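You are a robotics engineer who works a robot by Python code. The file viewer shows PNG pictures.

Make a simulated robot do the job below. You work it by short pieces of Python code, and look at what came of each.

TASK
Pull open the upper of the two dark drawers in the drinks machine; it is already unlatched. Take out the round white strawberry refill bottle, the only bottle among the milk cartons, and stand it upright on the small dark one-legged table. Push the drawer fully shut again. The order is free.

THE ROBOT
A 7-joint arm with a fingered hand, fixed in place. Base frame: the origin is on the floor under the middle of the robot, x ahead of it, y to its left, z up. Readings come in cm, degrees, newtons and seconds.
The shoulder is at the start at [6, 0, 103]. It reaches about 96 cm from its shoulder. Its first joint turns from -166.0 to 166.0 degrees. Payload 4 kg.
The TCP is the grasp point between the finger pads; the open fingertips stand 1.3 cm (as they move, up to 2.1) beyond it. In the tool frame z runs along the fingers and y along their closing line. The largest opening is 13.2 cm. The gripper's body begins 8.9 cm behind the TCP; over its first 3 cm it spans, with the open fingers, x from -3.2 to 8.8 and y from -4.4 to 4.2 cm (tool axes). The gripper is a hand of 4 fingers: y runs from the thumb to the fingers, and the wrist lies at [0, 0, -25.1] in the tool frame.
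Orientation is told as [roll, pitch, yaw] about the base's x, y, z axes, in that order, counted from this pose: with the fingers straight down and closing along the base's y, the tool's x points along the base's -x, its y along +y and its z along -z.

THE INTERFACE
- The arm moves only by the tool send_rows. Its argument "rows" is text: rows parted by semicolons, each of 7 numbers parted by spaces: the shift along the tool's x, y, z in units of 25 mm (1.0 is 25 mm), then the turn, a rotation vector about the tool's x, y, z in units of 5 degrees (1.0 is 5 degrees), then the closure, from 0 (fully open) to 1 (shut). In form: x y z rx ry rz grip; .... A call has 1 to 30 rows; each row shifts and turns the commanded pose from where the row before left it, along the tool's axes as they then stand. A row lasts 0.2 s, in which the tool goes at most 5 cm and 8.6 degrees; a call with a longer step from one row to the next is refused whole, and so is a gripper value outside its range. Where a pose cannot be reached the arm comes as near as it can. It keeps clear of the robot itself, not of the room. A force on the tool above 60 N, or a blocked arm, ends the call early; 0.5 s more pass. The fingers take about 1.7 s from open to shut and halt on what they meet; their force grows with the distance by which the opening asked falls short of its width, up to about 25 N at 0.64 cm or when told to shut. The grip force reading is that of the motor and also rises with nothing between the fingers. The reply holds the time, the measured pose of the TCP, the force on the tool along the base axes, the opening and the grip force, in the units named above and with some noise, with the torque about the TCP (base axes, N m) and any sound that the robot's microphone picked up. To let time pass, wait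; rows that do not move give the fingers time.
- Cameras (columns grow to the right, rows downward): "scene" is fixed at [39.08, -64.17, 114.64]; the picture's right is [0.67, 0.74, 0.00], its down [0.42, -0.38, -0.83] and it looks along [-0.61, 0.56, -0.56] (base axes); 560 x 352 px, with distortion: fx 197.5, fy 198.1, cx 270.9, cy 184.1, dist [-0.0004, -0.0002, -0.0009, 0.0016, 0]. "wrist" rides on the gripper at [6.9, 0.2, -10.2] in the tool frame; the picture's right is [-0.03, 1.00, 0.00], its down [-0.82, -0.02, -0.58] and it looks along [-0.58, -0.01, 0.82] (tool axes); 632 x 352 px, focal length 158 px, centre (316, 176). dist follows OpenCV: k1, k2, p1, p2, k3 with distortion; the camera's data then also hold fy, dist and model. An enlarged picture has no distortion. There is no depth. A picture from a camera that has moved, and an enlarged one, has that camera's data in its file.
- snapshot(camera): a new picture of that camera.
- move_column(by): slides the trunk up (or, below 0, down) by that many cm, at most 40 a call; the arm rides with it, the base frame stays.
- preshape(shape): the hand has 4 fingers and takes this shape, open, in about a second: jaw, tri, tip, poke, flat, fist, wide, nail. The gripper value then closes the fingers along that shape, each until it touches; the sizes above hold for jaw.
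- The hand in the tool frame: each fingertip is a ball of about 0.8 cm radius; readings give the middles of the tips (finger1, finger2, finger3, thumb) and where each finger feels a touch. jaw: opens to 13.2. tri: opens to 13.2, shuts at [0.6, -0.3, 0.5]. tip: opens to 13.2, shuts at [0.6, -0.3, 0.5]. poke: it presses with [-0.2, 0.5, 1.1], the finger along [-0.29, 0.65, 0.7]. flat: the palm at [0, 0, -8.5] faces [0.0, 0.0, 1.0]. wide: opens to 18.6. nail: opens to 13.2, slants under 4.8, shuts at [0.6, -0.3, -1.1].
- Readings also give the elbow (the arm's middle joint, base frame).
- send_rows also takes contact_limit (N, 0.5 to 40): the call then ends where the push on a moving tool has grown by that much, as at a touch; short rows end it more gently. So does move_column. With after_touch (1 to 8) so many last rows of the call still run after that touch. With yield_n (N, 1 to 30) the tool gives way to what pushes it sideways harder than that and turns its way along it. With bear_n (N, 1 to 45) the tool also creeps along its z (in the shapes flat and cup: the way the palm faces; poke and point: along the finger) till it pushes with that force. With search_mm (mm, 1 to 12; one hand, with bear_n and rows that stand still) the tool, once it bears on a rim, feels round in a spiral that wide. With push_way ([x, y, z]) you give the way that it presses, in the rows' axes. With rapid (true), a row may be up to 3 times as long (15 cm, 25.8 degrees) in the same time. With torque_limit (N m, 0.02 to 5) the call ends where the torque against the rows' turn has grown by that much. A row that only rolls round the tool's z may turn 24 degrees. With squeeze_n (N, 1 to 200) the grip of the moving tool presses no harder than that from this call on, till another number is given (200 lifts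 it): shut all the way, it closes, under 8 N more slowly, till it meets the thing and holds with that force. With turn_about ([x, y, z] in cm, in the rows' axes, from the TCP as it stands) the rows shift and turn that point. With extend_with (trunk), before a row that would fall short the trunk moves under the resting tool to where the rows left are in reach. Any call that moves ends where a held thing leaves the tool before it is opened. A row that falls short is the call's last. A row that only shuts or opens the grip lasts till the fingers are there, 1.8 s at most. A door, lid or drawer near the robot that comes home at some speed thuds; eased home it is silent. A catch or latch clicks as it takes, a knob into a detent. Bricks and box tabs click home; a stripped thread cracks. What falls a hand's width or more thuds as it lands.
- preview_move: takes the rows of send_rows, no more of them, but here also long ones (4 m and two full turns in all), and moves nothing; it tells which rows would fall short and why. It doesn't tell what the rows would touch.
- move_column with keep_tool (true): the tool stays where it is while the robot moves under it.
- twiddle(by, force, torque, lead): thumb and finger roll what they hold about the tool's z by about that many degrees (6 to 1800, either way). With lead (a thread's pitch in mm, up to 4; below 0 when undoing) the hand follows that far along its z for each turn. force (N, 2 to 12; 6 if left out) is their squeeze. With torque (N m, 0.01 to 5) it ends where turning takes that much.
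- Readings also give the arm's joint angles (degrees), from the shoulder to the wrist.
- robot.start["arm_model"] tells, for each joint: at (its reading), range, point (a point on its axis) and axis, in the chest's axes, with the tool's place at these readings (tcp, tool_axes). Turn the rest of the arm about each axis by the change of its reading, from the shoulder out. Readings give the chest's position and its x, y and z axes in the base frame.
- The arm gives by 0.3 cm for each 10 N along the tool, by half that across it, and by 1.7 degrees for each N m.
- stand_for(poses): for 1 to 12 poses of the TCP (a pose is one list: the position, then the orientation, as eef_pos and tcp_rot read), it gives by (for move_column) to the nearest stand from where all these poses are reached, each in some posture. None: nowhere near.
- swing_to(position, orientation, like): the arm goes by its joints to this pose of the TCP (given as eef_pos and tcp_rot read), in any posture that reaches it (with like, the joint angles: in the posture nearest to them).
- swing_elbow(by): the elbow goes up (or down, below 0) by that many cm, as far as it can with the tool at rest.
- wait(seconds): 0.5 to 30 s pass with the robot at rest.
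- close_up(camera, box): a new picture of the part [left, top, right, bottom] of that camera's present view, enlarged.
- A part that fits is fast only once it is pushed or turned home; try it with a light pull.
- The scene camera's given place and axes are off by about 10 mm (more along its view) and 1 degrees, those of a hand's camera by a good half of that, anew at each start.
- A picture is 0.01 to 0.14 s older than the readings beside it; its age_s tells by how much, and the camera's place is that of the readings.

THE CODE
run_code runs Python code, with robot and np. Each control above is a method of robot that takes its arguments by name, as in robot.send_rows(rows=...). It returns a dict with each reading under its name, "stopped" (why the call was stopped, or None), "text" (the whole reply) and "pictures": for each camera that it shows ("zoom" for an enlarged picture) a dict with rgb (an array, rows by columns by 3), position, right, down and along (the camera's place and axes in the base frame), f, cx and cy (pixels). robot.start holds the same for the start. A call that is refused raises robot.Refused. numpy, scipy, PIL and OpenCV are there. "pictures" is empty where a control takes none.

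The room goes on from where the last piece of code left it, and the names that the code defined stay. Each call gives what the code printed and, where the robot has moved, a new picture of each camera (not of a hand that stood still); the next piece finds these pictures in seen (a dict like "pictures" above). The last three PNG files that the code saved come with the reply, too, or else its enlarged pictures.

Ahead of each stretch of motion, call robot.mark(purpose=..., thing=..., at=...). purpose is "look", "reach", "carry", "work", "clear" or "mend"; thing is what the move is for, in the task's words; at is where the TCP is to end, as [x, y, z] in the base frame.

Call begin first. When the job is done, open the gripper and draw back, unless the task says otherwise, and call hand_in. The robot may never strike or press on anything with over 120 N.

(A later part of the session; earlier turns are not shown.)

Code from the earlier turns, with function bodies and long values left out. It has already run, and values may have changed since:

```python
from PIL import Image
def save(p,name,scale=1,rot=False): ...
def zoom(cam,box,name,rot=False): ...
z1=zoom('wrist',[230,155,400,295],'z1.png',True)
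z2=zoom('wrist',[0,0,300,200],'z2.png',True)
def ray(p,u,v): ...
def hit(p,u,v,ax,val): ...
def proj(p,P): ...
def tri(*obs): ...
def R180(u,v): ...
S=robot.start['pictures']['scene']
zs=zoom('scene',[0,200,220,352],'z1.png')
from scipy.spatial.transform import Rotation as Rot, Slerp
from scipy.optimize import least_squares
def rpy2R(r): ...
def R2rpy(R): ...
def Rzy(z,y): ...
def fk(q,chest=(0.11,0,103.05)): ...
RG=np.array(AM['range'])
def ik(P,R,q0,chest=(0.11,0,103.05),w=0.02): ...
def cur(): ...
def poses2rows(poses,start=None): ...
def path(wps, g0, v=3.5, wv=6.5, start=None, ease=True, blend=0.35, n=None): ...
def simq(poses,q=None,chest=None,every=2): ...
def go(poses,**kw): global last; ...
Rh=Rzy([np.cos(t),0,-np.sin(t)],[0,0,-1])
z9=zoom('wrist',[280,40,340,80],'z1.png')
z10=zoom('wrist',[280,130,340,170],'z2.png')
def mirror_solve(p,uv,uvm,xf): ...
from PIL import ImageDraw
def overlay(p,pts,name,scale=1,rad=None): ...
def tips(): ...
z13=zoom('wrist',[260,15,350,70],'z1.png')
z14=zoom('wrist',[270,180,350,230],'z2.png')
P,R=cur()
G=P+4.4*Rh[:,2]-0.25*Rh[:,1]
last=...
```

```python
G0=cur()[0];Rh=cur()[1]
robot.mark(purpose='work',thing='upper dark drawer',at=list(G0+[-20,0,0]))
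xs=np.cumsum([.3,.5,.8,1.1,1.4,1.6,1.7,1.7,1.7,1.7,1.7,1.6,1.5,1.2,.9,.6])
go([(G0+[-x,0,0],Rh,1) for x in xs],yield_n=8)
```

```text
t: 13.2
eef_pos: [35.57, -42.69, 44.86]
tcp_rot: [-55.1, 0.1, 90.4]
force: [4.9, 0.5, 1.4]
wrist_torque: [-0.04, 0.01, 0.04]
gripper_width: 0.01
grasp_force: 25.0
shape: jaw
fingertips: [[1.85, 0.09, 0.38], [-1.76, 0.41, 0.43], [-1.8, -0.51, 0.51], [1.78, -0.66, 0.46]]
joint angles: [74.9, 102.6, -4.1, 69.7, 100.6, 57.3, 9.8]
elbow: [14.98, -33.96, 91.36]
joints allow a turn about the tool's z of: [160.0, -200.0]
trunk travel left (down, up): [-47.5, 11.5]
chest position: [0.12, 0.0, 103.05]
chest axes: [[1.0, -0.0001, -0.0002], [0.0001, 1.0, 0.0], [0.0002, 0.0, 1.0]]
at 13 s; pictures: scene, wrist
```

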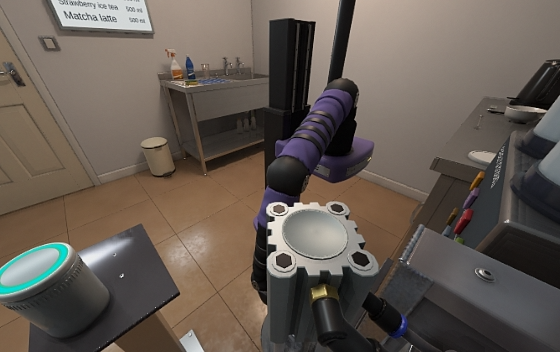

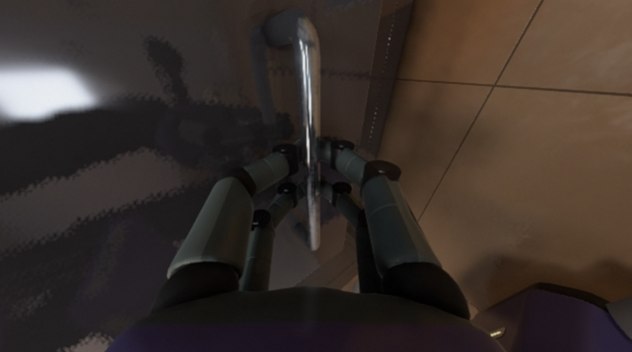

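```python
G1=cur()[0];Rh=cur()[1]
robot.mark(purpose='work',thing='upper dark drawer',at=list(G1+[-22,0,0]))
go([(G1+[-x,0,0],Rh,1) for x in np.linspace(1,22,22)],contact_limit=10)
```

```text
t: 20.1
eef_pos: [21.23, -42.55, 44.81]
tcp_rot: [-55.2, 0.3, 90.3]
force: [3.9, -0.4, -0.2]
wrist_torque: [-0.01, -0.01, 0.02]
gripper_width: 0.01
grasp_force: 25.0
shape: jaw
fingertips: [[1.85, 0.09, 0.38], [-1.76, 0.41, 0.43], [-1.8, -0.51, 0.51], [1.8, -0.72, 0.57]]
joint angles: [87.2, 103.4, -12.9, 71.0, 92.8, 67.5, 6.7]
elbow: [6.94, -34.96, 91.04]
joints allow a turn about the tool's z of: [160.0, -180.0]
trunk travel left (down, up): [-47.5, 11.5]
chest position: [0.11, -0.01, 103.04]
chest axes: [[1.0, -0.0001, -0.0002], [0.0001, 1.0, 0.0001], [0.0002, -0.0001, 1.0]]
stopped in row 16: the force on the tool changed by as much as was asked; the commanded pose now lies on the row's line, as far along as the tool got
at 20 s; pictures: scene, wrist
```

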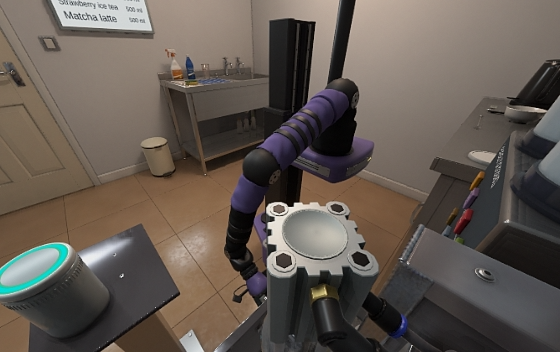

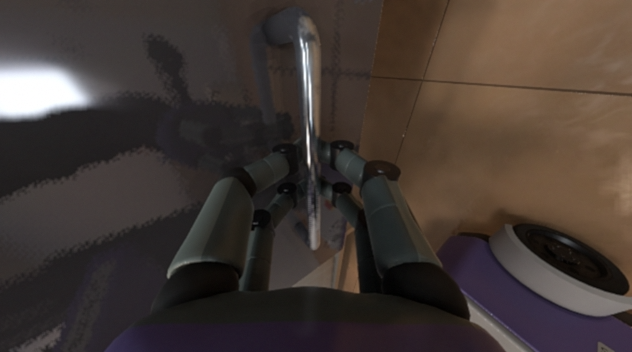

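```python
za=zoom('scene',[180,250,330,352],'z1.png')
zb=zoom('scene',[310,230,460,352],'z2.png')
for P in ([23.9,-78,69],[23.9,-60,69],[23.9,-19,69],[40,-19,69],[58,-19,69]): print(P,proj(S,P))
```

```text
[23.9, -78, 69] [123.19 449.28]
[23.9, -60, 69] [233.11 341.88]
[23.9, -19, 69] [346.91 230.69]
[40, -19, 69] [404.3  266.22]
[58, -19, 69] [502.37 326.92]
at 20 s; pictures: z1.png, z2.png
```

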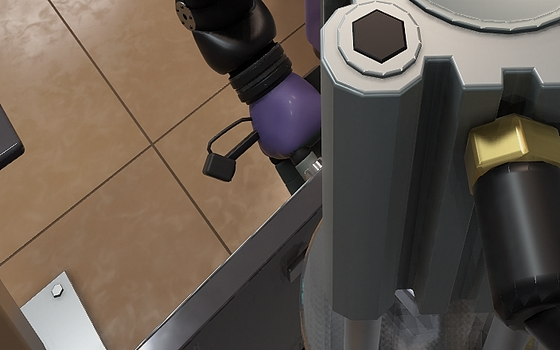

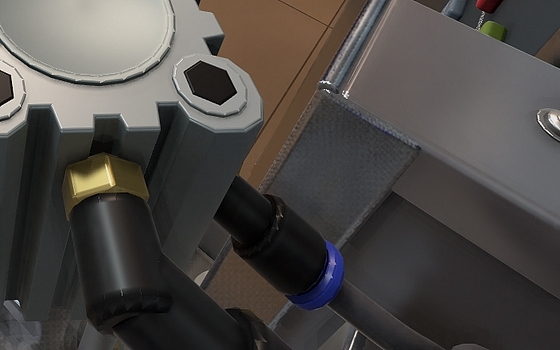

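```python
Rl=Rzy([.42,-.3,-.86],[-1,0,0])
P,R=cur()
Rm=Slerp([0,1],Rot.from_matrix([R,Rl]))(.7).as_matrix()
ps=path([(P-5.5*R[:,2],R,.75),([15,-43,75],Rm,.6),([29,-44,81],Rl,.0)],.75,v=4,wv=6)
def handpts(P,R,g):
    h=0.8+6.6*(1-g)
    L=[[sx*1.8,sy*h,.5] for sx in(1,-1) for sy in(1,-1)]+[[sx*1.8,sy*max(h+.5,4.8),-3] for sx in(1,-1) for sy in(1,-1)]+[[8.8,0,-10],[0,4.4,-9],[0,-4.4,-9]]
    return P+np.array(L)@R.T
def boxd(X,lo,hi): return np.linalg.norm(np.maximum(np.maximum(np.array(lo)-X,X-np.array(hi)),0),axis=-1)
print([round(float(boxd(handpts(*p),[23.9,-79,35],[58,-18,69.3]).min()),1) for p in ps])
simq(ps,every=3)
print(robot.preview_move(rows=poses2rows(ps))['text'])
```

```text
[2.0, 4.2, 5.4, 5.5, 5.5, 5.6, 5.6, 6.1, 7.2, 8.4, 8.4, 7.5, 7.6, 7.9]
0 [ 20.09 -42.55  45.6 ] [ 88. 102. -14.  72.  92.  68.   6.] e0.00 elb [  6. -35.  92.] wr [ -1. -43.  60.]
3 [ 16.3  -42.66  54.5 ] [ 87.  86. -17.  93.  94.  67.  -2.] e0.02 elb [  7. -37. 102.] wr [ -3. -42.  71.]
6 [ 15.55 -42.86  66.35] [ 80.  64. -22. 115.  97.  61.  -7.] e0.01 elb [ 11. -35. 116.] wr [ -1. -39.  85.]
9 [ 18.14 -43.22  76.13] [ 69.  45. -27. 127.  99.  50.  -3.] e0.01 elb [ 15. -27. 127.] wr [  5. -38.  97.]
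12 [ 27.73 -43.91  80.46] [ 53.  36. -24. 127. 104.  33.   8.] e0.01 elb [ 19. -21. 131.] wr [ 17. -37. 102.]
13 [ 29. -44.  81.] [ 52.  35. -23. 126. 104.  30.  10.] e0.01 elb [ 20. -20. 131.] wr [ 18. -36. 103.]
every row is in reach
fingertips at the last pose, as now bent (base frame): [[29.0, -45.9, 81.1], [28.7, -42.6, 79.8], [29.6, -42.5, 80.1], [29.8, -45.9, 81.3]]
at 20 s; pictures: scene, wrist
```

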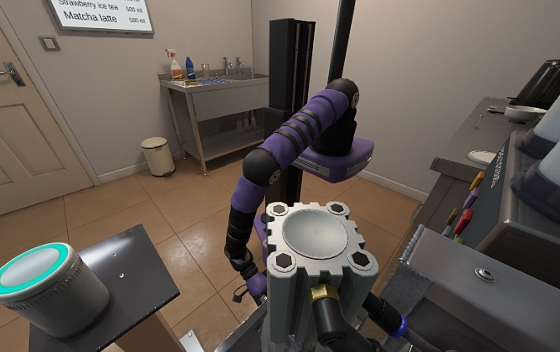

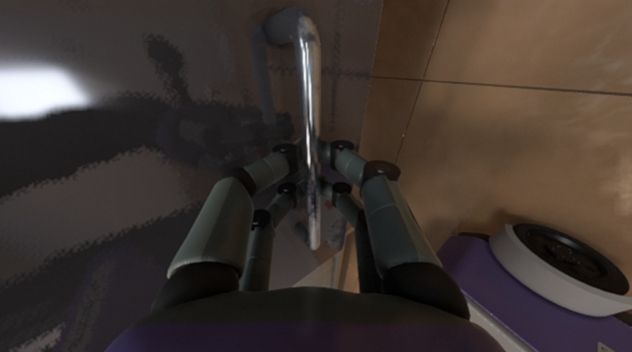

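```python
robot.mark(purpose='clear',thing='handle of the upper dark drawer',at=list(cur()[0]))
last=robot.send_rows(rows='0 0 0 0 0 0 0.78');print(last['gripper_width'],last['force'])
P,R=cur()
ps=path([(P-5.5*R[:,2],R,.75),([15,-43,75],Rm,.55),([29,-44,81],Rl,.0)],.78,v=4,wv=6)
robot.mark(purpose='reach',thing='strawberry refill bottle',at=[29,-44,81])
go(ps)
W3=robot.snapshot(camera='wrist')['pictures']['wrist'];save(W3,'w.png',2.5)
```

```text
2.83 [-0.2, 0.0, 0.9]
t: 24.3
eef_pos: [29.18, -44.25, 80.94]
tcp_rot: [-24.7, 19.3, 89.6]
force: [-0.2, -0.4, 0.0]
wrist_torque: [-0.02, -0.02, 0.02]
gripper_width: 11.02
grasp_force: 0.0
shape: jaw
fingertips: [[1.82, 6.75, 0.47], [-1.73, 6.73, 0.56], [-1.8, -6.74, 0.6], [1.84, -6.78, 0.6]]
joint angles: [51.1, 35.2, -23.5, 125.7, 103.5, 29.7, 10.7]
elbow: [19.95, -19.87, 131.27]
joints allow a turn about the tool's z of: [230.0, -190.0]
trunk travel left (down, up): [-47.5, 11.5]
chest position: [-0.1, 0.0, 103.05]
chest axes: [[1.0, -0.0001, -0.0001], [0.0001, 1.0, 0.0], [0.0001, 0.0, 1.0]]
at 25 s; pictures: scene, wrist, w.png
```

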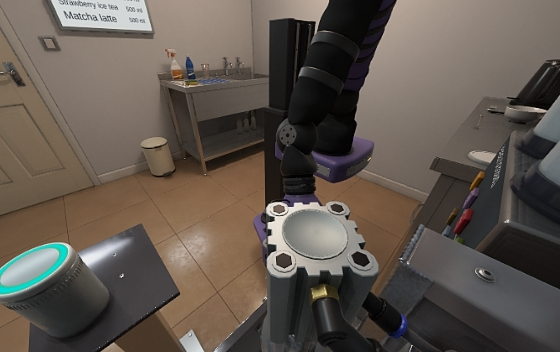

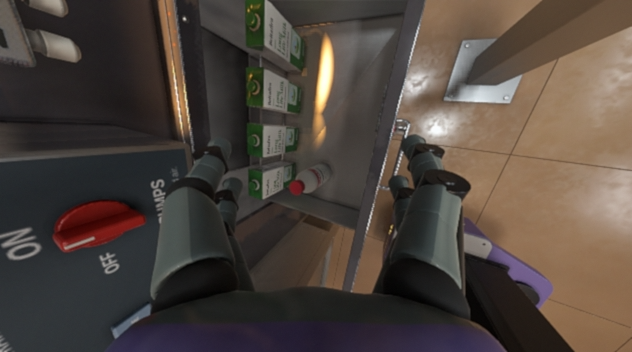

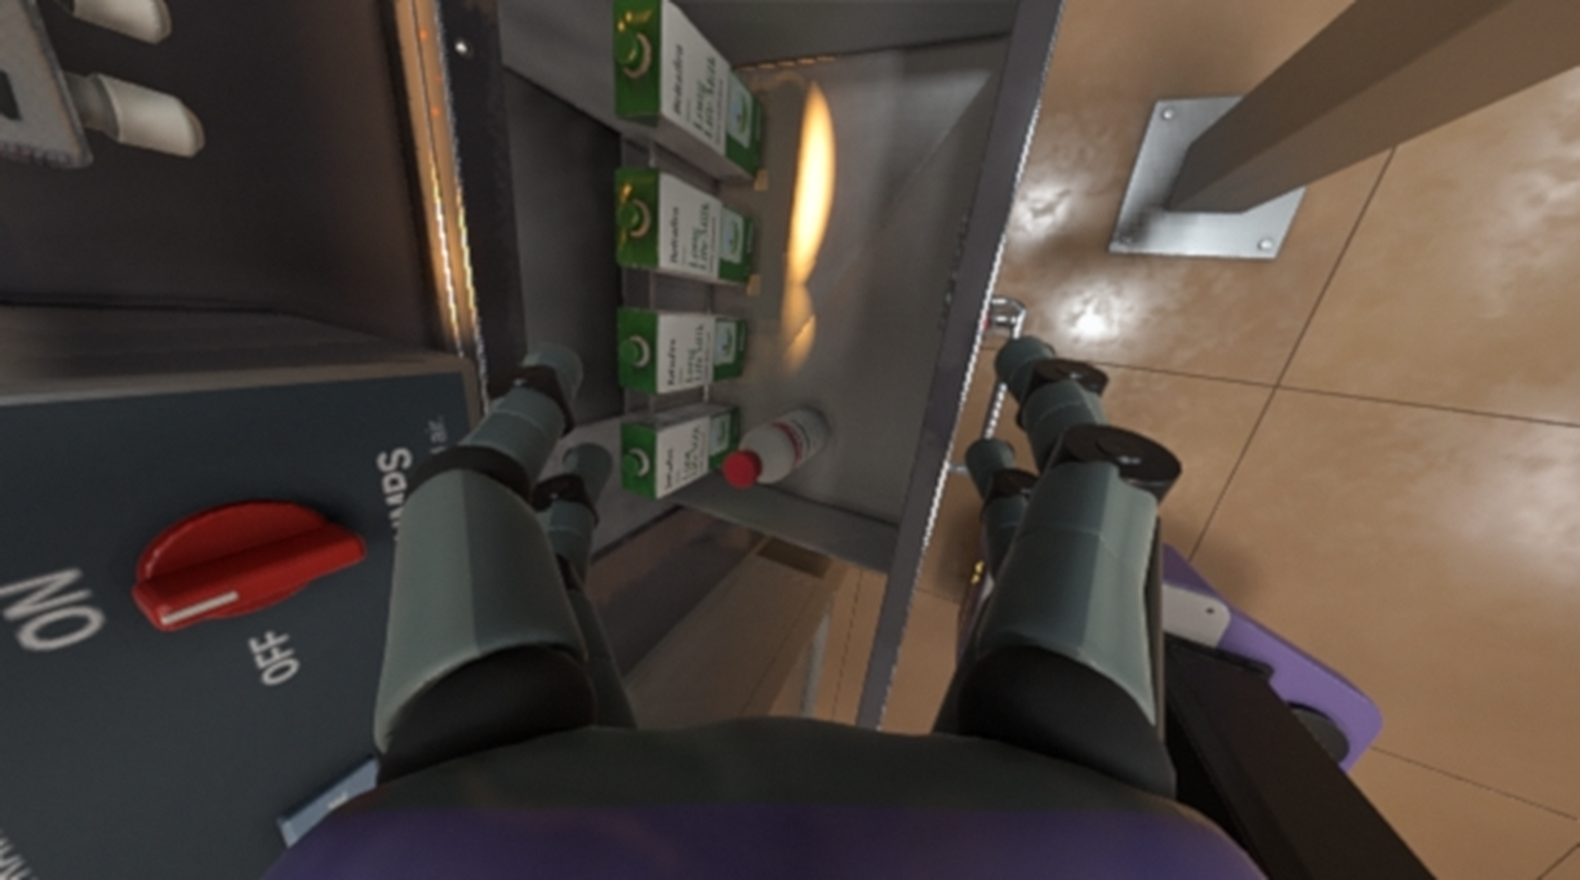

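```python
zc=zoom('wrist',[270,150,350,210],'z1.png')
zd=zoom('wrist',[220,110,400,250],'z2.png')
ze=zoom('wrist',[0,100,240,352],'z3.png')
print({k:v for k,v in W3.items() if k!='rgb'})
```

```text
{'position': array([ 24.83, -47.67,  92.01]), 'right': array([-0.91, -0.11, -0.4 ]), 'down': array([-0.21,  0.95,  0.23]), 'along': array([ 0.36,  0.3 , -0.89]), 'f': 158.0, 'cx': 316.0, 'cy': 176.0, 'age_s': 0.1}
at 25 s; pictures: z1.png, z2.png, z3.png
```

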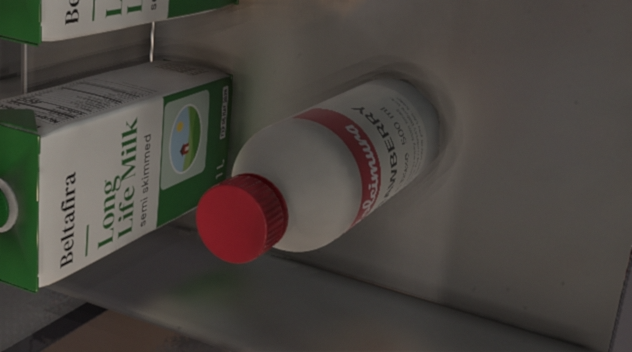

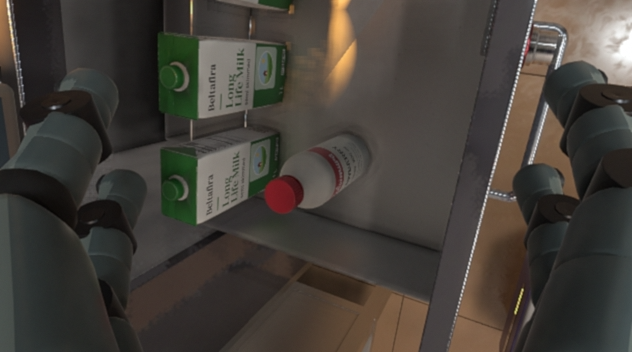

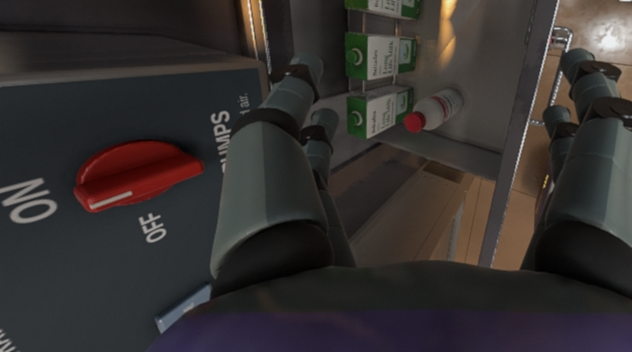

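```python
print('front top outer',hit(zd,495,150,2,69),hit(zd,449,350,2,69),'inner',hit(zd,466,150,2,69),hit(zd,424,350,2,69))
for zf in (37,38,39,40):
    print('zf',zf,'floor corner',hit(zd,441,251,2,zf),'side',hit(zd,300,212,2,zf),'far right',hit(W3,1005/2.5,35/2.5,2,zf))
    b=hit(zc,396,125,2,zf);o,d=ray(zc,232,223);t=((b-o)[:2]@d[:2])/(d[:2]@d[:2]);top=o+t*d
    print('  bottle base',b,'cap top',top,'cap dia',(264-183)/zc['f']*t*(d@zc['along']))
    c=hit(zc,232,78,2,zf);o,d=ray(zc,39,130);t=((c-o)[:2]@d[:2])/(d[:2]@d[:2]);print('  carton',c,o+t*d,hit(zc,39,291,2,(o+t*d)[2]))
print('side wall top',[hit(zd,430,303,1,y) for y in (-20,-21,-22)])
print('knob',tri((W3,362/2.5,548/2.5),(z1,*R180(243,31))))
print('panel corner',tri((W3,465/2.5,372/2.5),(z1,*R180(290,68))))
print('PUMPS S',tri((W3,394/2.5,458/2.5),(z1,*R180(262,44))))
```

```text
front top outer [ 24.6  -42.98  69.  ] [ 24.49 -29.56  69.  ] inner [ 26.07 -42.67  69.  ] [ 25.99 -28.85  69.  ]
zf 37 floor corner [ 28.23 -20.25  37.  ] side [ 51.59 -19.95  37.  ] far right [ 28.15 -77.66  37.  ]
  bottle base [ 44.04 -31.68  37.  ] cap top [ 43.95 -31.58  57.82] cap dia 3.6589400136439343
  carton [ 56.45 -32.45  37.  ] [ 56.63 -32.84  55.98] [ 56.56 -23.7   55.98]
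zf 38 floor corner [ 28.17 -20.75  38.  ] side [ 51.1  -20.46  38.  ] far right [ 28.09 -77.11  38.  ]
  bottle base [ 43.69 -31.97  38.  ] cap top [ 43.6  -31.87  58.44] cap dia 3.592413831577682
  carton [ 55.88 -32.73  38.  ] [ 56.05 -33.1   56.64] [ 55.98 -24.14  56.64]
zf 39 floor corner [ 28.11 -21.25  39.  ] side [ 50.61 -20.96  39.  ] far right [ 28.03 -76.57  39.  ]
  bottle base [ 43.34 -32.26  39.  ] cap top [ 43.26 -32.16  59.06] cap dia 3.5258876495114273
  carton [ 55.3 -33.   39. ] [ 55.48 -33.37  57.29] [ 55.4  -24.57  57.29]
zf 40 floor corner [ 28.05 -21.74  40.  ] side [ 50.13 -21.46  40.  ] far right [ 27.97 -76.02  40.  ]
  bottle base [ 42.99 -32.55  40.  ] cap top [ 42.91 -32.45  59.68] cap dia 3.459361467445174
  carton [ 54.73 -33.28  40.  ] [ 54.9  -33.64  57.95] [ 54.83 -25.01  57.95]
side wall top [array([ 27.4, -20. ,  50.2]), array([ 27.31, -21.  ,  51.71]), array([ 27.21, -22.  ,  53.22])]
knob (array([ 41.34, -38.9 ,  86.75]), [0.28, 0.28])
panel corner (array([ 45.21, -43.78,  80.98]), [0.38, 0.38])
PUMPS S (array([ 44.25, -40.65,  84.31]), [0.39, 0.39])
at 25 s; pictures: none, as the robot has not moved
```

```python
def rings(p,c,L,name,scale=2):
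    im=Image.fromarray(p['rgb']);im=im.point(lambda v:min(255,int(255*(v/255)**.7)));im=im.resize((int(im.width*scale),int(im.height*scale)),Image.LANCZOS);d=ImageDraw.Draw(im)
    for z,r in L:
        pts=[tuple(proj(p,[c[0]+r*np.cos(a),c[1]+r*np.sin(a),z])*scale) for a in np.linspace(0,2*np.pi,60)]
        d.line(pts,fill=(255,255,0))
    im.save(name)
rings(zc,(43.62,-31.9),[(58.44,1.8),(56.6,1.8),(53,3.2),(49,3.2),(38,3.2)],'z1.png')
zk=zoom('scene',[420,110,560,270],'z2.png')
for n,uv in dict(orange=(1200,435),orange2=(1178,470),purple=(1160,515),red=(1140,580),brown=(1135,522),green=(1145,598),paneltopL=(1282,330),paneltopR=(1268,553)).items():
    print(n,[hit(S,uv[0]/2.5,uv[1]/2.5,0,x) for x in (42.5,44.7)])
```

```text
orange [array([42.5 , -6.01, 92.15]), array([44.7 , 31.4 , 77.68])]
orange2 [array([42.5 , -8.32, 89.55]), array([44.7 , 27.61, 73.4 ])]
purple [array([ 42.5 , -18.71,  90.44]), array([44.7 , 10.54, 74.88])]
red [array([ 42.5 , -31.41,  92.93]), array([ 44.7 , -10.33,  78.97])]
brown [array([42.5 , -1.29, 79.37]), array([44.7 , 39.16, 56.68])]
green [array([ 42.5 , -36.61,  95.56]), array([ 44.7 , -18.88,  83.29])]
paneltopL [array([ 42.5 , -12.19, 102.96]), array([44.7 , 21.25, 95.45])]
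paneltopR [array([ 42.5 , -46.97, 105.56]), array([ 44.7 , -35.9 ,  99.73])]
at 25 s; pictures: z1.png, z2.png
```

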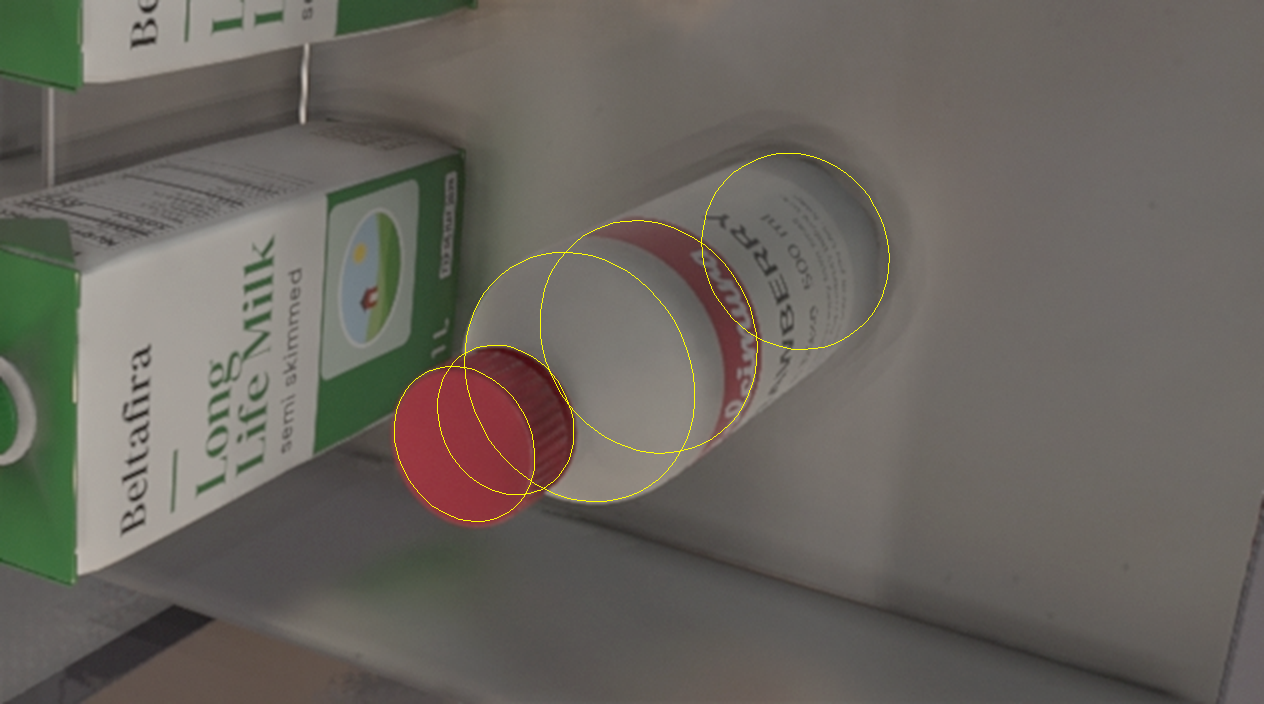

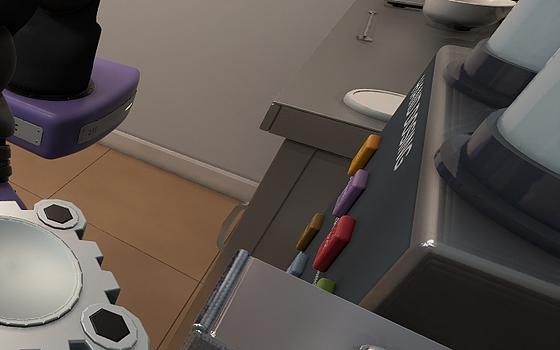

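```python
OB={'front':([24.2,-79,35],[26.3,-18.5,69.3]),'side':([24,-21,35],[58,-19,52]),'carton':([55.5,-78,38],[63,-23,59]),
    'cab':([57,-110,69],[90,5,120]),'panel':([43.5,-44.5,80.5],[60,-5,106]),'keys':([40.5,-42,84],[45,-5,100]),'noz':([32,-110,89],[60,-54,112]),
    'table':([-17.5,-92,70],[11,-63.8,72.4])}
def Rg(az,th,above):
    a=np.radians(az);t=np.radians(th);z=np.array([np.sin(t)*np.cos(a),np.sin(t)*np.sin(a),-np.cos(t)])
    y=np.array([-np.sin(a),np.cos(a),0])*(-1 if above else 1);return Rzy(z,y)
def spheres(P,R,g,held=False):
    h=0.8+6.6*(1-g);k=max(h+1.3,5)
    L=[[sx*1.8,sy*h,.5,.9] for sx in(1,-1) for sy in(1,-1)]+[[sx*1.8,sy*k,-3,1.2] for sx in(1,-1) for sy in(1,-1)]+[[sx*1.8,sy*3.2,-8,1.4] for sx in(1,-1) for sy in(1,-1)]
    L+=[[7.4,0,-11,2],[6.5,0,-14,1.5],[0,0,-12.5,4.6],[0,0,-17,3.8],[0,0,-21,4.5],[0,0,-25.1,6]]
    L=np.array(L);X=P+L[:,:3]@R.T;r=L[:,3]
    if held:
        X=np.vstack([X,[P+[0,0,dz] for dz in(-12,-8,-4,0,5)]]);r=np.r_[r,[3.3]*4,2.3]
    return X,r
def clear(ps,held=False,obs=OB):
    out={}
    for p in ps:
        X,r=spheres(*p,held)
        for n,(lo,hi) in obs.items(): out[n]=min(out.get(n,99),round(float((boxd(X,lo,hi)-r).min()),1))
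    return out
B=np.array([43.62,-31.9,51.7])
for above in (1,0):
  for az,th in ((0,25),(-30,25),(-40,28),(-40,35),(-55,30),(-55,38)):
    Rr=Rg(az,th,above)
    best=None
    for z1_ in (56,62,68):
      for x2 in (33,34,35,36):
        for z2_ in (66,70,74,78):
          if z2_<=z1_: continue
          ps=path([([42,-32,z1_],Rr,.5),([x2,-33,z2_],Rr,.5),([33,-34,88],Rr,.5)],.5,start=(B,Rr),v=2)
          c=clear(ps,True);m=min(c.values())
          if best is None or m>best[0]: best=(m,z1_,x2,z2_,c)
    print(above,az,th,best)
print('speaker base',[hit(zs,*uv,2,72.4) for uv in ((278,228),(245,285),(190,313),(135,305))])
print('speaker base w',[hit(z2,*R180(*uv),2,72.4) for uv in ((303,100),(325,135),(360,152),(400,148))])
print('table far corner',hit(z2,*R180(549,322),2,72.4),hit(z2,*R180(283,328),2,72.4),hit(z2,*R180(197,55),2,72.4))
print('speaker top',tri((zs,100,163),(z2,*R180(490,50))))
```

```text
1 0 25 (2.7, 56, 33, 70, {'front': 2.7, 'side': 4.8, 'carton': 8.8, 'cab': 10.1, 'panel': 3.7, 'keys': 2.7, 'noz': 13.4, 'table': 30.7})
1 -30 25 (2.2, 56, 34, 70, {'front': 2.7, 'side': 4.1, 'carton': 7.6, 'cab': 10.4, 'panel': 3.5, 'keys': 2.2, 'noz': 14.0, 'table': 31.5})
1 -40 28 (2.4, 56, 33, 74, {'front': 2.5, 'side': 4.1, 'carton': 7.2, 'cab': 11.0, 'panel': 3.5, 'keys': 2.4, 'noz': 14.7, 'table': 32.0})
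1 -40 35 (1.2, 62, 33, 70, {'front': 1.2, 'side': 3.8, 'carton': 7.1, 'cab': 11.5, 'panel': 3.1, 'keys': 2.6, 'noz': 14.8, 'table': 31.5})
1 -55 30 (1.8, 56, 33, 74, {'front': 2.1, 'side': 4.5, 'carton': 6.5, 'cab': 11.5, 'panel': 3.1, 'keys': 1.8, 'noz': 15.3, 'table': 32.3})
1 -55 38 (2.1, 56, 33, 78, {'front': 2.7, 'side': 4.2, 'carton': 6.7, 'cab': 12.4, 'panel': 4.2, 'keys': 2.1, 'noz': 15.4, 'table': 33.1})
0 0 25 (2.4, 68, 33, 70, {'front': 2.8, 'side': 4.8, 'carton': 8.6, 'cab': 11.9, 'panel': 2.9, 'keys': 2.4, 'noz': 13.4, 'table': 30.6})
0 -30 25 (1.7, 56, 35, 78, {'front': 1.7, 'side': 4.1, 'carton': 7.6, 'cab': 13.1, 'panel': 3.8, 'keys': 1.7, 'noz': 14.0, 'table': 33.0})
0 -40 28 (1.9, 56, 34, 78, {'front': 1.9, 'side': 4.1, 'carton': 7.2, 'cab': 12.8, 'panel': 4.0, 'keys': 1.9, 'noz': 14.7, 'table': 33.1})
0 -40 35 (1.2, 62, 33, 74, {'front': 1.2, 'side': 3.8, 'carton': 7.1, 'cab': 11.4, 'panel': 5.6, 'keys': 2.6, 'noz': 14.8, 'table': 32.1})
0 -55 30 (1.8, 56, 33, 74, {'front': 2.1, 'side': 4.3, 'carton': 6.5, 'cab': 12.5, 'panel': 3.1, 'keys': 1.8, 'noz': 15.3, 'table': 32.3})
0 -55 38 (2.1, 56, 33, 78, {'front': 2.5, 'side': 2.5, 'carton': 6.7, 'cab': 12.4, 'panel': 4.3, 'keys': 2.1, 'noz': 15.4, 'table': 33.1})
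speaker base [array([  1.94, -75.37,  72.4 ]), array([  5.43, -78.1 ,  72.4 ]), array([  4.88, -81.5 ,  72.4 ]), array([  1.28, -84.67,  72.4 ])]
speaker base w [array([  3.73, -75.1 ,  72.4 ]), array([ -0.72, -75.51,  72.4 ]), array([ -2.73, -78.48,  72.4 ]), array([ -2.41, -83.39,  72.4 ])]
table far corner [-16.9 -86.1  72.4] [-16.69 -63.06  72.4 ] [ 10.85 -63.42  72.4 ]
speaker top (array([  1.71, -79.62,  86.88]), [0.07, 0.07])
at 25 s; pictures: none, as the robot has not moved
```

```python
import itertools
res=[]
for az,th in ((-10,22),(-10,26),(-25,24),(-25,28)):
    Rr=Rg(az,th,1)
    for x2,z2_,y2,x3,y3 in itertools.product((35,37),(64,68),(-36,-42),(33,34,35),(-40,-44,-47)):
        ps=path([(B+[0,0,3],Rr,.5),([x2,y2,z2_],Rr,.5),([x3,y3,76],Rr,.5),([x3-.5,y3,89],Rr,.5),([15,-50,91],Rr,.5)],.5,start=(B,Rr),v=2.5)
        c=clear(ps,True);res.append((min(c.values()),az,th,x2,z2_,y2,x3,y3,c))
res.sort(key=lambda r:-r[0])
for r in res[:8]: print(r)
```

```text
(2.6, -25, 28, 35, 68, -36, 33, -40, {'front': 2.6, 'side': 4.1, 'carton': 7.6, 'cab': 10.3, 'panel': 3.7, 'keys': 2.8, 'noz': 7.2, 'table': 12.5})
(2.6, -25, 28, 35, 68, -36, 33, -44, {'front': 2.6, 'side': 4.1, 'carton': 7.6, 'cab': 10.3, 'panel': 3.7, 'keys': 2.8, 'noz': 4.1, 'table': 12.5})
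(2.6, -25, 28, 35, 68, -42, 33, -40, {'front': 2.6, 'side': 4.1, 'carton': 7.6, 'cab': 10.3, 'panel': 3.8, 'keys': 2.8, 'noz': 7.2, 'table': 12.5})
(2.6, -25, 28, 35, 68, -42, 33, -44, {'front': 2.6, 'side': 4.1, 'carton': 7.6, 'cab': 10.3, 'panel': 3.8, 'keys': 2.8, 'noz': 4.0, 'table': 12.5})
(2.6, -25, 28, 37, 64, -42, 33, -44, {'front': 2.6, 'side': 4.1, 'carton': 7.6, 'cab': 10.3, 'panel': 3.9, 'keys': 2.6, 'noz': 4.0, 'table': 12.5})
(2.5, -25, 28, 35, 68, -36, 34, -40, {'front': 2.6, 'side': 4.1, 'carton': 7.6, 'cab': 10.3, 'panel': 3.7, 'keys': 2.5, 'noz': 6.8, 'table': 12.5})
(2.5, -25, 28, 35, 68, -36, 34, -44, {'front': 2.6, 'side': 4.1, 'carton': 7.6, 'cab': 10.3, 'panel': 3.7, 'keys': 2.5, 'noz': 3.8, 'table': 12.5})
(2.5, -25, 28, 35, 68, -42, 34, -40, {'front': 2.6, 'side': 4.1, 'carton': 7.6, 'cab': 10.3, 'panel': 3.8, 'keys': 2.5, 'noz': 6.8, 'table': 12.5})
at 25 s; pictures: none, as the robot has not moved
```

```python
Rb=Rg(-25,27,1)
pre=B-12*Rb[:,2];print(pre,R2rpy(Rb))
P,R=cur()
Rm=Slerp([0,1],Rot.from_matrix([R,Rb]))(.8).as_matrix()
for mid in ([33,-36,76],[33,-33,74],[34,-35,73]):
    ps=path([(mid,Rm,.3),(pre,Rb,.25)],.0,v=3,wv=6.5);print(mid,len(ps),clear(ps))
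ps=path([([34,-35,74],Rm,.3),(pre,Rb,.25)],.1,v=3,wv=6.5)
q=simq(ps,every=3)
print(robot.preview_move(rows=poses2rows(ps))['text'])
Rp=Rg(-95,27,1)
ps2=path([(B,Rb,.25)],.25,start=(pre,Rb));q=simq(ps2,q,every=10)
ps3=path([(B+[0,0,3],Rb,.5),([35,-36,68],Rb,.5),([33,-40,76],Rb,.5),([32.5,-40,91],Rb,.5),([10,-52,92],Rg(-60,27,1),.5),([-8.5,-62,92],Rp,.5),([-8.5,-71.5,90],Rp,.5),([-8.5,-71.5,86],Rp,.5)],.5,start=(B,Rb));simq(ps3,q,every=3)
```

```text
[ 38.68 -29.6   62.39] [  0.  27. 155.]
[33, -36, 76] 15 {'front': 2.6, 'side': 8.7, 'carton': 12.4, 'cab': 14.2, 'panel': 3.2, 'keys': 2.1, 'noz': 7.5, 'table': 20.4}
[33, -33, 74] 14 {'front': 2.1, 'side': 8.7, 'carton': 12.4, 'cab': 14.2, 'panel': 3.4, 'keys': 2.6, 'noz': 7.6, 'table': 20.5}
[34, -35, 73] 14 {'front': 2.2, 'side': 8.7, 'carton': 12.4, 'cab': 14.2, 'panel': 3.3, 'keys': 2.3, 'noz': 7.5, 'table': 20.4}
0 [ 29.41 -43.82  80.62] [ 50.  36. -24. 126. 105.  30.   7.] e0.01 elb [ 20. -20. 131.] wr [ 19. -36. 102.]
3 [ 31.14 -40.49  78.12] [ 45.  39. -26. 129. 113.  33. -14.] e0.03 elb [ 23. -19. 130.] wr [ 20. -34. 100.]
6 [ 33.07 -36.78  75.33] [ 37.  43. -29. 132. 120.  37. -35.] e0.02 elb [ 27. -18. 128.] wr [ 22. -31.  97.]
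9 [ 35.58 -33.18  70.08] [ 29.  53. -30. 132. 131.  42. -51.] e0.02 elb [ 33. -17. 123.] wr [ 25. -28.  92.]
12 [ 38.33 -30.01  63.27] [ 22.  65. -28. 128. 142.  46. -58.] e0.01 elb [ 37. -15. 116.] wr [ 28. -25.  86.]
13 [ 38.68 -29.6   62.39] [ 22.  66. -27. 127. 144.  47. -58.] e0.00 elb [ 38. -14. 115.] wr [ 28. -25.  85.]
every row is in reach
fingertips at the last pose, as now bent (base frame): [[37.1, -36.9, 62.8], [34.2, -35.5, 61.2], [40.4, -22.1, 61.2], [43.4, -23.5, 62.8]]
0 [ 39.1  -29.79  61.48] [ 22.  68. -27. 125. 144.  47. -58.] e0.00 elb [ 38. -15. 114.] wr [ 29. -25.  84.]
5 [ 43.62 -31.9   51.7 ] [ 23.  82. -23. 106. 148.  41. -55.] e0.00 elb [ 39. -16. 105.] wr [ 33. -27.  74.]
0 [ 43.62 -31.9   52.91] [ 23.  80. -23. 108. 147.  41. -55.] e0.00 elb [ 39. -16. 106.] wr [ 33. -27.  75.]
3 [ 39.66 -33.78  60.81] [ 26.  69. -27. 119. 138.  43. -55.] e0.01 elb [ 37. -17. 113.] wr [ 29. -29.  83.]
6 [ 34.74 -36.69  69.32] [ 32.  56. -32. 126. 123.  43. -53.] e0.02 elb [ 32. -19. 121.] wr [ 24. -32.  92.]
9 [ 32.92 -39.99  78.67] [ 34.  42. -37. 125. 100.  39. -37.] e0.03 elb [ 27. -17. 128.] wr [ 23. -35. 101.]
12 [ 32.14 -40.24  88.53] [ 27.  29. -47. 124.  76.  40. -16.] e0.03 elb [ 23. -12. 134.] wr [ 22. -35. 111.]
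15 [ 25.13 -43.93  91.33] [ 30.  27. -54. 123.  71.  41.  -8.] e0.00 elb [ 20. -12. 135.] wr [ 16. -37. 114.]
18 [ 16.01 -48.79  91.73] [ 40.  30. -57. 120.  72.  44.  -4.] e0.01 elb [ 20. -16. 134.] wr [  9. -40. 114.]
21 [  6.9  -53.68  91.98] [ 50.  36. -60. 113.  74.  46.   3.] e0.01 elb [ 19. -20. 132.] wr [  2. -43. 114.]
24 [ -2.21 -58.6   92.  ] [ 59.  45. -61. 103.  75.  48.  18.] e0.02 elb [ 17. -25. 128.] wr [ -4. -47. 114.]
27 [ -8.5  -65.12  91.34] [ 68.  55. -62.  86.  74.  52.  35.] e0.02 elb [ 14. -30. 123.] wr [ -8. -54. 114.]
30 [ -8.5  -71.5   87.21] [ 75.  65. -59.  69.  74.  53.  44.] e0.01 elb [ 12. -34. 117.] wr [ -8. -60. 110.]
31 [ -8.5 -71.5  86. ] [ 75.  66. -59.  69.  75.  52.  43.] e0.00 elb [ 12. -34. 116.] wr [ -8. -60. 108.]
at 25 s; pictures: scene, wrist
```

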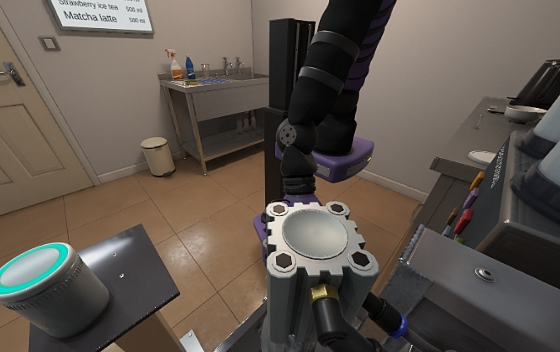

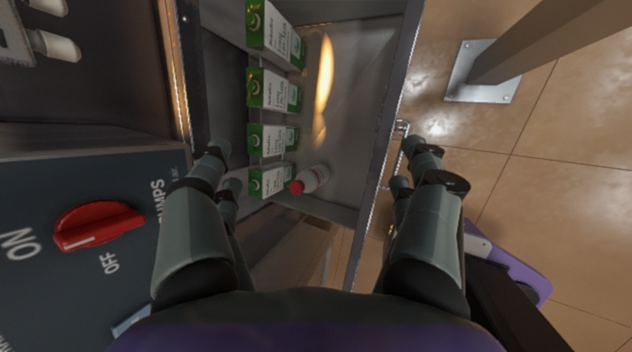

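```python
OB['tanks']=([42.5,-45,104],[60,-5,145])
def armsph(q,chest=(0,0,103.05)):
    pts=fk(q,chest)[2];s,e,w=pts[1],pts[3],pts[5]
    X=[s+(e-s)*t for t in np.linspace(.4,1,5)]+[e+(w-e)*t for t in np.linspace(.15,1,7)]
    return np.array(X),np.r_[[6.]*4,7,[5.5]*6,6]
def simc(ps,q,held=False,verbose=True):
    out={};
    for P,R,g in ps:
        q,e=ik(P,R,q)
        X,r=armsph(q)
        for n,(lo,hi) in OB.items(): out[n]=min(out.get(n,99),round(float((boxd(X,lo,hi)-r).min()),1))
        out['err']=max(out.get('err',0),round(e,1))
    if verbose: print('   q',q.round(0),'elb',fk(q)[2][3].round(0),'arm',{k:v for k,v in out.items() if v<8},'hand',{k:v for k,v in clear(ps,held).items() if v<6})
    return q
q0=np.array(last['joint angles'])
for above,az,th in ((0,-25,27),(0,-10,25),(0,0,27),(1,-25,27)):
    print(above,az,th)
    Rr=Rg(az,th,above);pre=B-12*Rr[:,2]
    ps=path([([35,-36,80],Rr,.3),(pre,Rr,.25),(B,Rr,.25)],.1,v=3,wv=6.5)
    q=simc(ps,q0)
```

```text
0 -25 27
   q [ 36.  78. -10. 106. 154.  35. 105.] elb [ 36. -22. 107.] arm {'front': 2.4, 'panel': 0.9, 'keys': 0.1, 'tanks': -0.2, 'err': np.float64(0.1)} hand {'front': 0.1, 'side': 2.4, 'panel': 3.5, 'keys': 2.0}
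0 -10 25
   q [ 35.  79. -15. 103. 134.  35. 111.] elb [ 36. -22. 107.] arm {'front': 2.5, 'panel': 0.7, 'keys': -0.1, 'tanks': -0.3, 'err': 0} hand {'front': -0.6, 'side': 2.6, 'panel': 5.0, 'keys': 2.6}
0 0 27
   q [ 39.  79. -13. 101. 125.  37. 106.] elb [ 34. -24. 106.] arm {'front': 1.5, 'panel': 2.2, 'keys': 1.2, 'tanks': 1.2, 'err': 0} hand {'front': -1.4, 'side': 3.0, 'panel': 5.2, 'keys': 2.4}
1 -25 27
   q [ 26.  81. -20. 106. 149.  40. -59.] elb [ 39. -17. 105.] arm {'front': 2.4, 'panel': -2.3, 'keys': -2.9, 'tanks': -3.3, 'err': 0} hand {'front': 2.5, 'side': 2.4, 'panel': 2.5, 'keys': 0.1}
at 25 s; pictures: none, as the robot has not moved
```

```python
def swivel(q):
    pts=fk(q)[2];s,e,w=pts[1],pts[3],pts[5];a=(w-s)/np.linalg.norm(w-s)
    u=np.array([0,0,1.])-a*a[2];u/=np.linalg.norm(u);n=np.cross(a,u)
    return np.degrees(np.arctan2((e-s)@n,(e-s)@u))
def iks(P,R,q0,psi):
    def f(q):
        p,r,_=fk(q,(0,0,103.05))
        return np.r_[p-P,np.degrees(Rot.from_matrix(r@R.T).as_rotvec())*.5,.3*(swivel(q)-psi),.002*(q-q0)]
    return least_squares(f,q0,bounds=(RG[:,0],RG[:,1])).x
print('now',swivel(q0))
for az,th in ((-25,27),(-10,25)):
  Rb=Rg(az,th,1);pre=B-12*Rb[:,2]
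  M=np.array([31.5,-35,78.])
  for psi in (10,25,40):
    qm=iks(M,Rb,q0+[10,0,10,0,10,0,-50],psi);print(az,'psi',psi,qm.round(0),swivel(qm).round(0))
    sw=[(*fk(q0+(qm-q0)*s)[:2],0) for s in np.linspace(0,1,9)]
    print('   swing tcp',[p[0].round(0).tolist() for p in sw[::2]],{k:v for k,v in clear(sw).items() if v<8})
    ps=path([([34,-32.5,71],Rb,.3),(pre,Rb,.25),(B,Rb,.25)],.1,v=3,wv=6.5,start=(M,Rb))
    q=simc(ps,qm);print('   swivel',swivel(q).round(0))
    ps3=path([(B+[0,0,3],Rb,.5),([35,-36,68],Rb,.5),([33,-40,76],Rb,.5),([32.5,-40,91],Rb,.5),([10,-52,92],Rg(-60,th,1),.5),([-8.5,-62,92],Rg(-95,th,1),.5),([-8.5,-71.5,90],Rg(-95,th,1),.5),([-8.5,-71.5,86],Rg(-95,th,1),.5)],.5,start=(B,Rb))
    q=simc(ps3,q,True)
```

```text
now -13.292514574674053
-25 psi 10 [ 79.  34.  18. 135. 141.  12. -91.] 10.0
   swing tcp [[29.0, -44.0, 81.0], [30.0, -43.0, 80.0], [30.0, -41.0, 79.0], [31.0, -38.0, 78.0], [32.0, -35.0, 78.0]] {'front': 5.7, 'panel': 5.3, 'keys': 2.4, 'noz': 7.4}
   q [ 46.  78.   2. 106. 164.  30. -96.] elb [ 32. -27. 107.] arm {'front': 2.4, 'panel': 5.1, 'keys': 2.3, 'tanks': 4.0, 'err': 0} hand {'front': 2.5, 'side': 2.4, 'panel': 3.5, 'keys': 2.4}
   swivel 2.0
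   q [117.  55.  28.  69. 148. -35. -78.] elb [ -7. -30. 121.] arm {'front': 3.1, 'panel': 5.1, 'keys': 2.3, 'tanks': 4.1, 'err': np.float64(0.1)} hand {'front': 2.7, 'side': 4.3, 'panel': 3.6, 'keys': 2.6, 'table': -1.7}
-25 psi 25 [ 98.  41.  40. 135.  35. -11.   9.] 25.0
   swing tcp [[29.0, -44.0, 81.0], [28.0, -38.0, 76.0], [27.0, -34.0, 74.0], [28.0, -34.0, 75.0], [32.0, -35.0, 78.0]] {'front': 2.8, 'panel': 6.3, 'keys': 3.3, 'noz': 7.5}
   q [ 78.  88.  35. 106.  24. -33.  11.] elb [ 16. -36. 101.] arm {'front': 2.4, 'panel': 6.1, 'keys': 4.8, 'err': 0} hand {'front': 2.5, 'side': 2.4, 'panel': 3.5, 'keys': 2.4}
   swivel 46.0
   q [ 94.  54. -17.  69.  30.  34.  63.] elb [  3. -32. 122.] arm {'front': 3.1, 'panel': 5.1, 'keys': 4.0, 'err': 0} hand {'front': 2.7, 'side': 4.3, 'panel': 3.6, 'keys': 2.6, 'table': -1.7}
-25 psi 40 [110.  51.  56. 135.  63. -22. -24.] 40.0
   swing tcp [[29.0, -44.0, 81.0], [27.0, -38.0, 74.0], [27.0, -33.0, 72.0], [29.0, -32.0, 73.0], [32.0, -35.0, 78.0]] {'front': 0.3, 'panel': 6.3, 'keys': 3.3, 'noz': 7.5}
   q [ 89.  98.  47. 106.  32. -41. -12.] elb [ 10. -36.  96.] arm {'front': 2.4, 'panel': 6.1, 'keys': 4.8, 'err': 0} hand {'front': 2.5, 'side': 2.4, 'panel': 3.5, 'keys': 2.4}
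   swivel 65.0
   q [128.  63.  51.  69. 120. -44. -64.] elb [-12. -29. 118.] arm {'front': 3.1, 'panel': 5.1, 'keys': 4.0, 'err': np.float64(0.3)} hand {'front': 2.7, 'side': 4.3, 'panel': 3.6, 'keys': 2.6, 'table': -1.7}
-10 psi 10 [ 81.  35.  17. 130.  81.  11. -46.] 10.0
   swing tcp [[29.0, -44.0, 81.0], [30.0, -41.0, 79.0], [30.0, -39.0, 78.0], [31.0, -36.0, 78.0], [32.0, -35.0, 78.0]] {'front': 4.9, 'panel': 5.9, 'keys': 2.9, 'noz': 7.4}
   q [ 46.  77.  -2. 103. 141.  26. -88.] elb [ 31. -27. 108.] arm {'front': 2.5, 'panel': 5.3, 'keys': 2.4, 'tanks': 4.2, 'err': np.float64(0.2)} hand {'front': 2.6, 'side': 2.6, 'panel': 2.8, 'keys': 2.0}
   swivel -2.0
   q [ 82.  60. -42.  66.  56.  46.  52.] elb [  8. -33. 119.] arm {'front': 3.3, 'panel': 5.1, 'keys': 2.5, 'tanks': 4.4, 'err': np.float64(0.2)} hand {'front': 3.2, 'side': 4.6, 'panel': 3.3, 'keys': 2.1, 'table': -1.7}
-10 psi 25 [ 99.  42.  39. 130. 121.  -4. -92.] 25.0
   swing tcp [[29.0, -44.0, 81.0], [29.0, -42.0, 78.0], [30.0, -39.0, 76.0], [31.0, -37.0, 76.0], [32.0, -35.0, 78.0]] {'front': 3.4, 'panel': 6.2, 'keys': 3.2, 'noz': 7.4}
   q [  53.   78.    5.  103.  149.   22. -101.] elb [ 29. -29. 107.] arm {'front': 2.5, 'panel': 5.7, 'keys': 3.2, 'tanks': 7.0, 'err': np.float64(0.1)} hand {'front': 2.6, 'side': 2.6, 'panel': 2.8, 'keys': 2.0}
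   swivel 7.0
   q [117.  57.  29.  66. 148. -39. -79.] elb [ -7. -30. 121.] arm {'front': 3.3, 'panel': 5.1, 'keys': 3.1, 'tanks': 7.2, 'err': np.float64(0.1)} hand {'front': 3.2, 'side': 4.6, 'panel': 3.3, 'keys': 2.1, 'table': -1.7}
-10 psi 40 [111.  51.  55. 130.  94. -18. -69.] 40.0
   swing tcp [[29.0, -44.0, 81.0], [28.0, -40.0, 75.0], [29.0, -36.0, 73.0], [30.0, -34.0, 74.0], [32.0, -35.0, 78.0]] {'front': 0.2, 'panel': 6.3, 'keys': 3.3, 'noz': 7.5}
   q [ 91.  98.  49. 103.  45. -34. -40.] elb [  8. -36.  95.] arm {'front': 2.5, 'panel': 6.0, 'keys': 4.7, 'err': np.float64(0.1)} hand {'front': 2.6, 'side': 2.6, 'panel': 2.8, 'keys': 2.0}
   swivel 66.0
   q [128.  65.  54.  66. 119. -48. -66.] elb [-12. -29. 117.] arm {'front': 3.3, 'panel': 5.1, 'keys': 3.9, 'err': np.float64(0.1)} hand {'front': 3.2, 'side': 4.6, 'panel': 3.3, 'keys': 2.1, 'table': -1.7}
at 25 s; pictures: none, as the robot has not moved
```

```python
res=[]
for (az,th),mx,my,mz,psi in itertools.product(((-25,27),(-38,29)),(29,31,32.5),(-36,-41),(80,83),(28,35)):
    Rb=Rg(az,th,1);M=np.array([mx,my,mz],float)
    qm=iks(M,Rb,np.array([105,46,48,133,70,-20,-30.]),psi)
    sw=[(*fk(q0+(qm-q0)*s)[:2],0) for s in np.linspace(0,1,11)]
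    c=clear(sw);pre=B-12*Rb[:,2]
    c2=clear(path([([34,-33,72],Rb,.3),(pre,Rb,.25)],.1,v=3,start=(M,Rb)))
    res.append((min(c.values()),min(c2.values()),az,th,M,psi,qm.round(0),{k:v for k,v in c.items() if v<7}))
res.sort(key=lambda r:-r[0])
for r in res[:14]: print(r)
```

```text
(3.3, 2.0, -25, 27, array([ 29., -36.,  80.]), 28, array([108.,  40.,  47., 135.,  61.,  -9., -20.]), {'front': 3.7, 'panel': 6.3, 'keys': 3.3})
(3.3, 2.2, -25, 27, array([ 29., -36.,  83.]), 28, array([112.,  36.,  52., 135.,  92.,  -9., -49.]), {'front': 4.5, 'panel': 6.3, 'keys': 3.3})
(3.3, 2.2, -25, 27, array([ 29., -36.,  83.]), 35, array([118.,  41.,  60., 135.,  89., -16., -49.]), {'front': 3.5, 'panel': 6.3, 'keys': 3.3})
(3.3, 2.2, -25, 27, array([ 29., -41.,  80.]), 28, array([107.,  42.,  44., 127., 104.,  -8., -66.]), {'front': 3.9, 'panel': 6.3, 'keys': 3.3})
(3.3, 2.1, -25, 27, array([ 29., -41.,  83.]), 28, array([110.,  39.,  48., 126., 127., -10., -88.]), {'front': 5.3, 'panel': 6.3, 'keys': 3.3})
(3.3, 2.1, -25, 27, array([ 29., -41.,  83.]), 35, array([116.,  43.,  56., 126., 111., -16., -74.]), {'front': 3.8, 'panel': 6.3, 'keys': 3.3})
(3.3, 2.1, -25, 27, array([ 31., -41.,  80.]), 28, array([104.,  43.,  44., 125., 102.,  -8., -61.]), {'front': 3.5, 'panel': 6.2, 'keys': 3.3})
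(3.3, 1.8, -38, 29, array([ 29., -36.,  80.]), 28, array([106.,  40.,  47., 139.,  40., -19.,  14.]), {'front': 4.4, 'panel': 6.3, 'keys': 3.3})
(3.3, 1.8, -38, 29, array([ 29., -36.,  83.]), 28, array([111.,  36.,  54., 139.,  56., -16.,   1.]), {'front': 4.7, 'panel': 6.3, 'keys': 3.3})
(3.3, 1.8, -38, 29, array([ 29., -36.,  83.]), 35, array([116.,  41.,  61., 139.,  64., -22., -10.]), {'front': 3.6, 'panel': 6.3, 'keys': 3.3})
(3.3, 1.8, -38, 29, array([ 29., -41.,  80.]), 28, array([106.,  42.,  45., 131.,  54., -14.,  -3.]), {'front': 3.9, 'panel': 6.3, 'keys': 3.3})
(3.3, 1.9, -38, 29, array([ 29., -41.,  83.]), 28, array([109.,  38.,  50., 131.,  74., -12., -21.]), {'front': 4.5, 'panel': 6.3, 'keys': 3.3})
(3.3, 1.9, -38, 29, array([ 29., -41.,  83.]), 35, array([115.,  43.,  57., 131.,  78., -19., -27.]), {'front': 3.5, 'panel': 6.3, 'keys': 3.3})
(3.2, 2.1, -25, 27, array([ 31., -36.,  80.]), 28, array([104.,  40.,  47., 134.,  63., -10., -19.]), {'front': 3.2, 'panel': 6.3, 'keys': 3.3})
at 25 s; pictures: none, as the robot has not moved
```

```python
Rb=Rg(-30,27,1);M=np.array([29.5,-36.5,81.])
qm=iks(M,Rb,np.array([105,46,48,133,70,-20,-30.]),30);print(qm)
sw=[(*fk(q0+(qm-q0)*s)[:2],0) for s in np.linspace(0,1,11)];print(clear(sw))
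robot.mark(purpose='reach',thing='strawberry refill bottle',at=list(M))
last=robot.swing_to(position=list(M),orientation=list(R2rpy(Rb)),like=list(qm));print(last['text'])
W4=robot.snapshot(camera='wrist')['pictures']['wrist'];save(W4,'w.png',2.5)
```

```text
[109.26  40.    51.06 135.45  66.91 -13.54 -20.31]
{'front': 3.7, 'side': 24.9, 'carton': 26.6, 'cab': 19.8, 'panel': 6.3, 'keys': 3.3, 'noz': 7.5, 'table': 20.4, 'tanks': 13.1}
t: 27.2
eef_pos: [29.43, -36.5, 81.04]
tcp_rot: [0.1, 26.8, 150.0]
force: [-0.1, -0.7, -0.6]
wrist_torque: [0.0, 0.0, 0.0]
gripper_width: 13.12
grasp_force: 0.0
shape: jaw
fingertips: [[1.81, 7.52, 0.44], [-1.87, 7.41, 0.53], [-1.82, -7.42, 0.47], [1.95, -7.37, 0.52]]
joint angles: [107.3, 38.5, 48.6, 135.4, 64.7, -11.7, -17.4]
elbow: [1.39, -24.69, 130.2]
trunk travel left (down, up): [-47.5, 11.5]
chest position: [-0.08, 0.0, 103.04]
chest axes: [[1.0, -0.0001, -0.0003], [0.0001, 1.0, 0.0], [0.0003, 0.0, 1.0]]
at 27 s; pictures: scene, wrist, w.png
```

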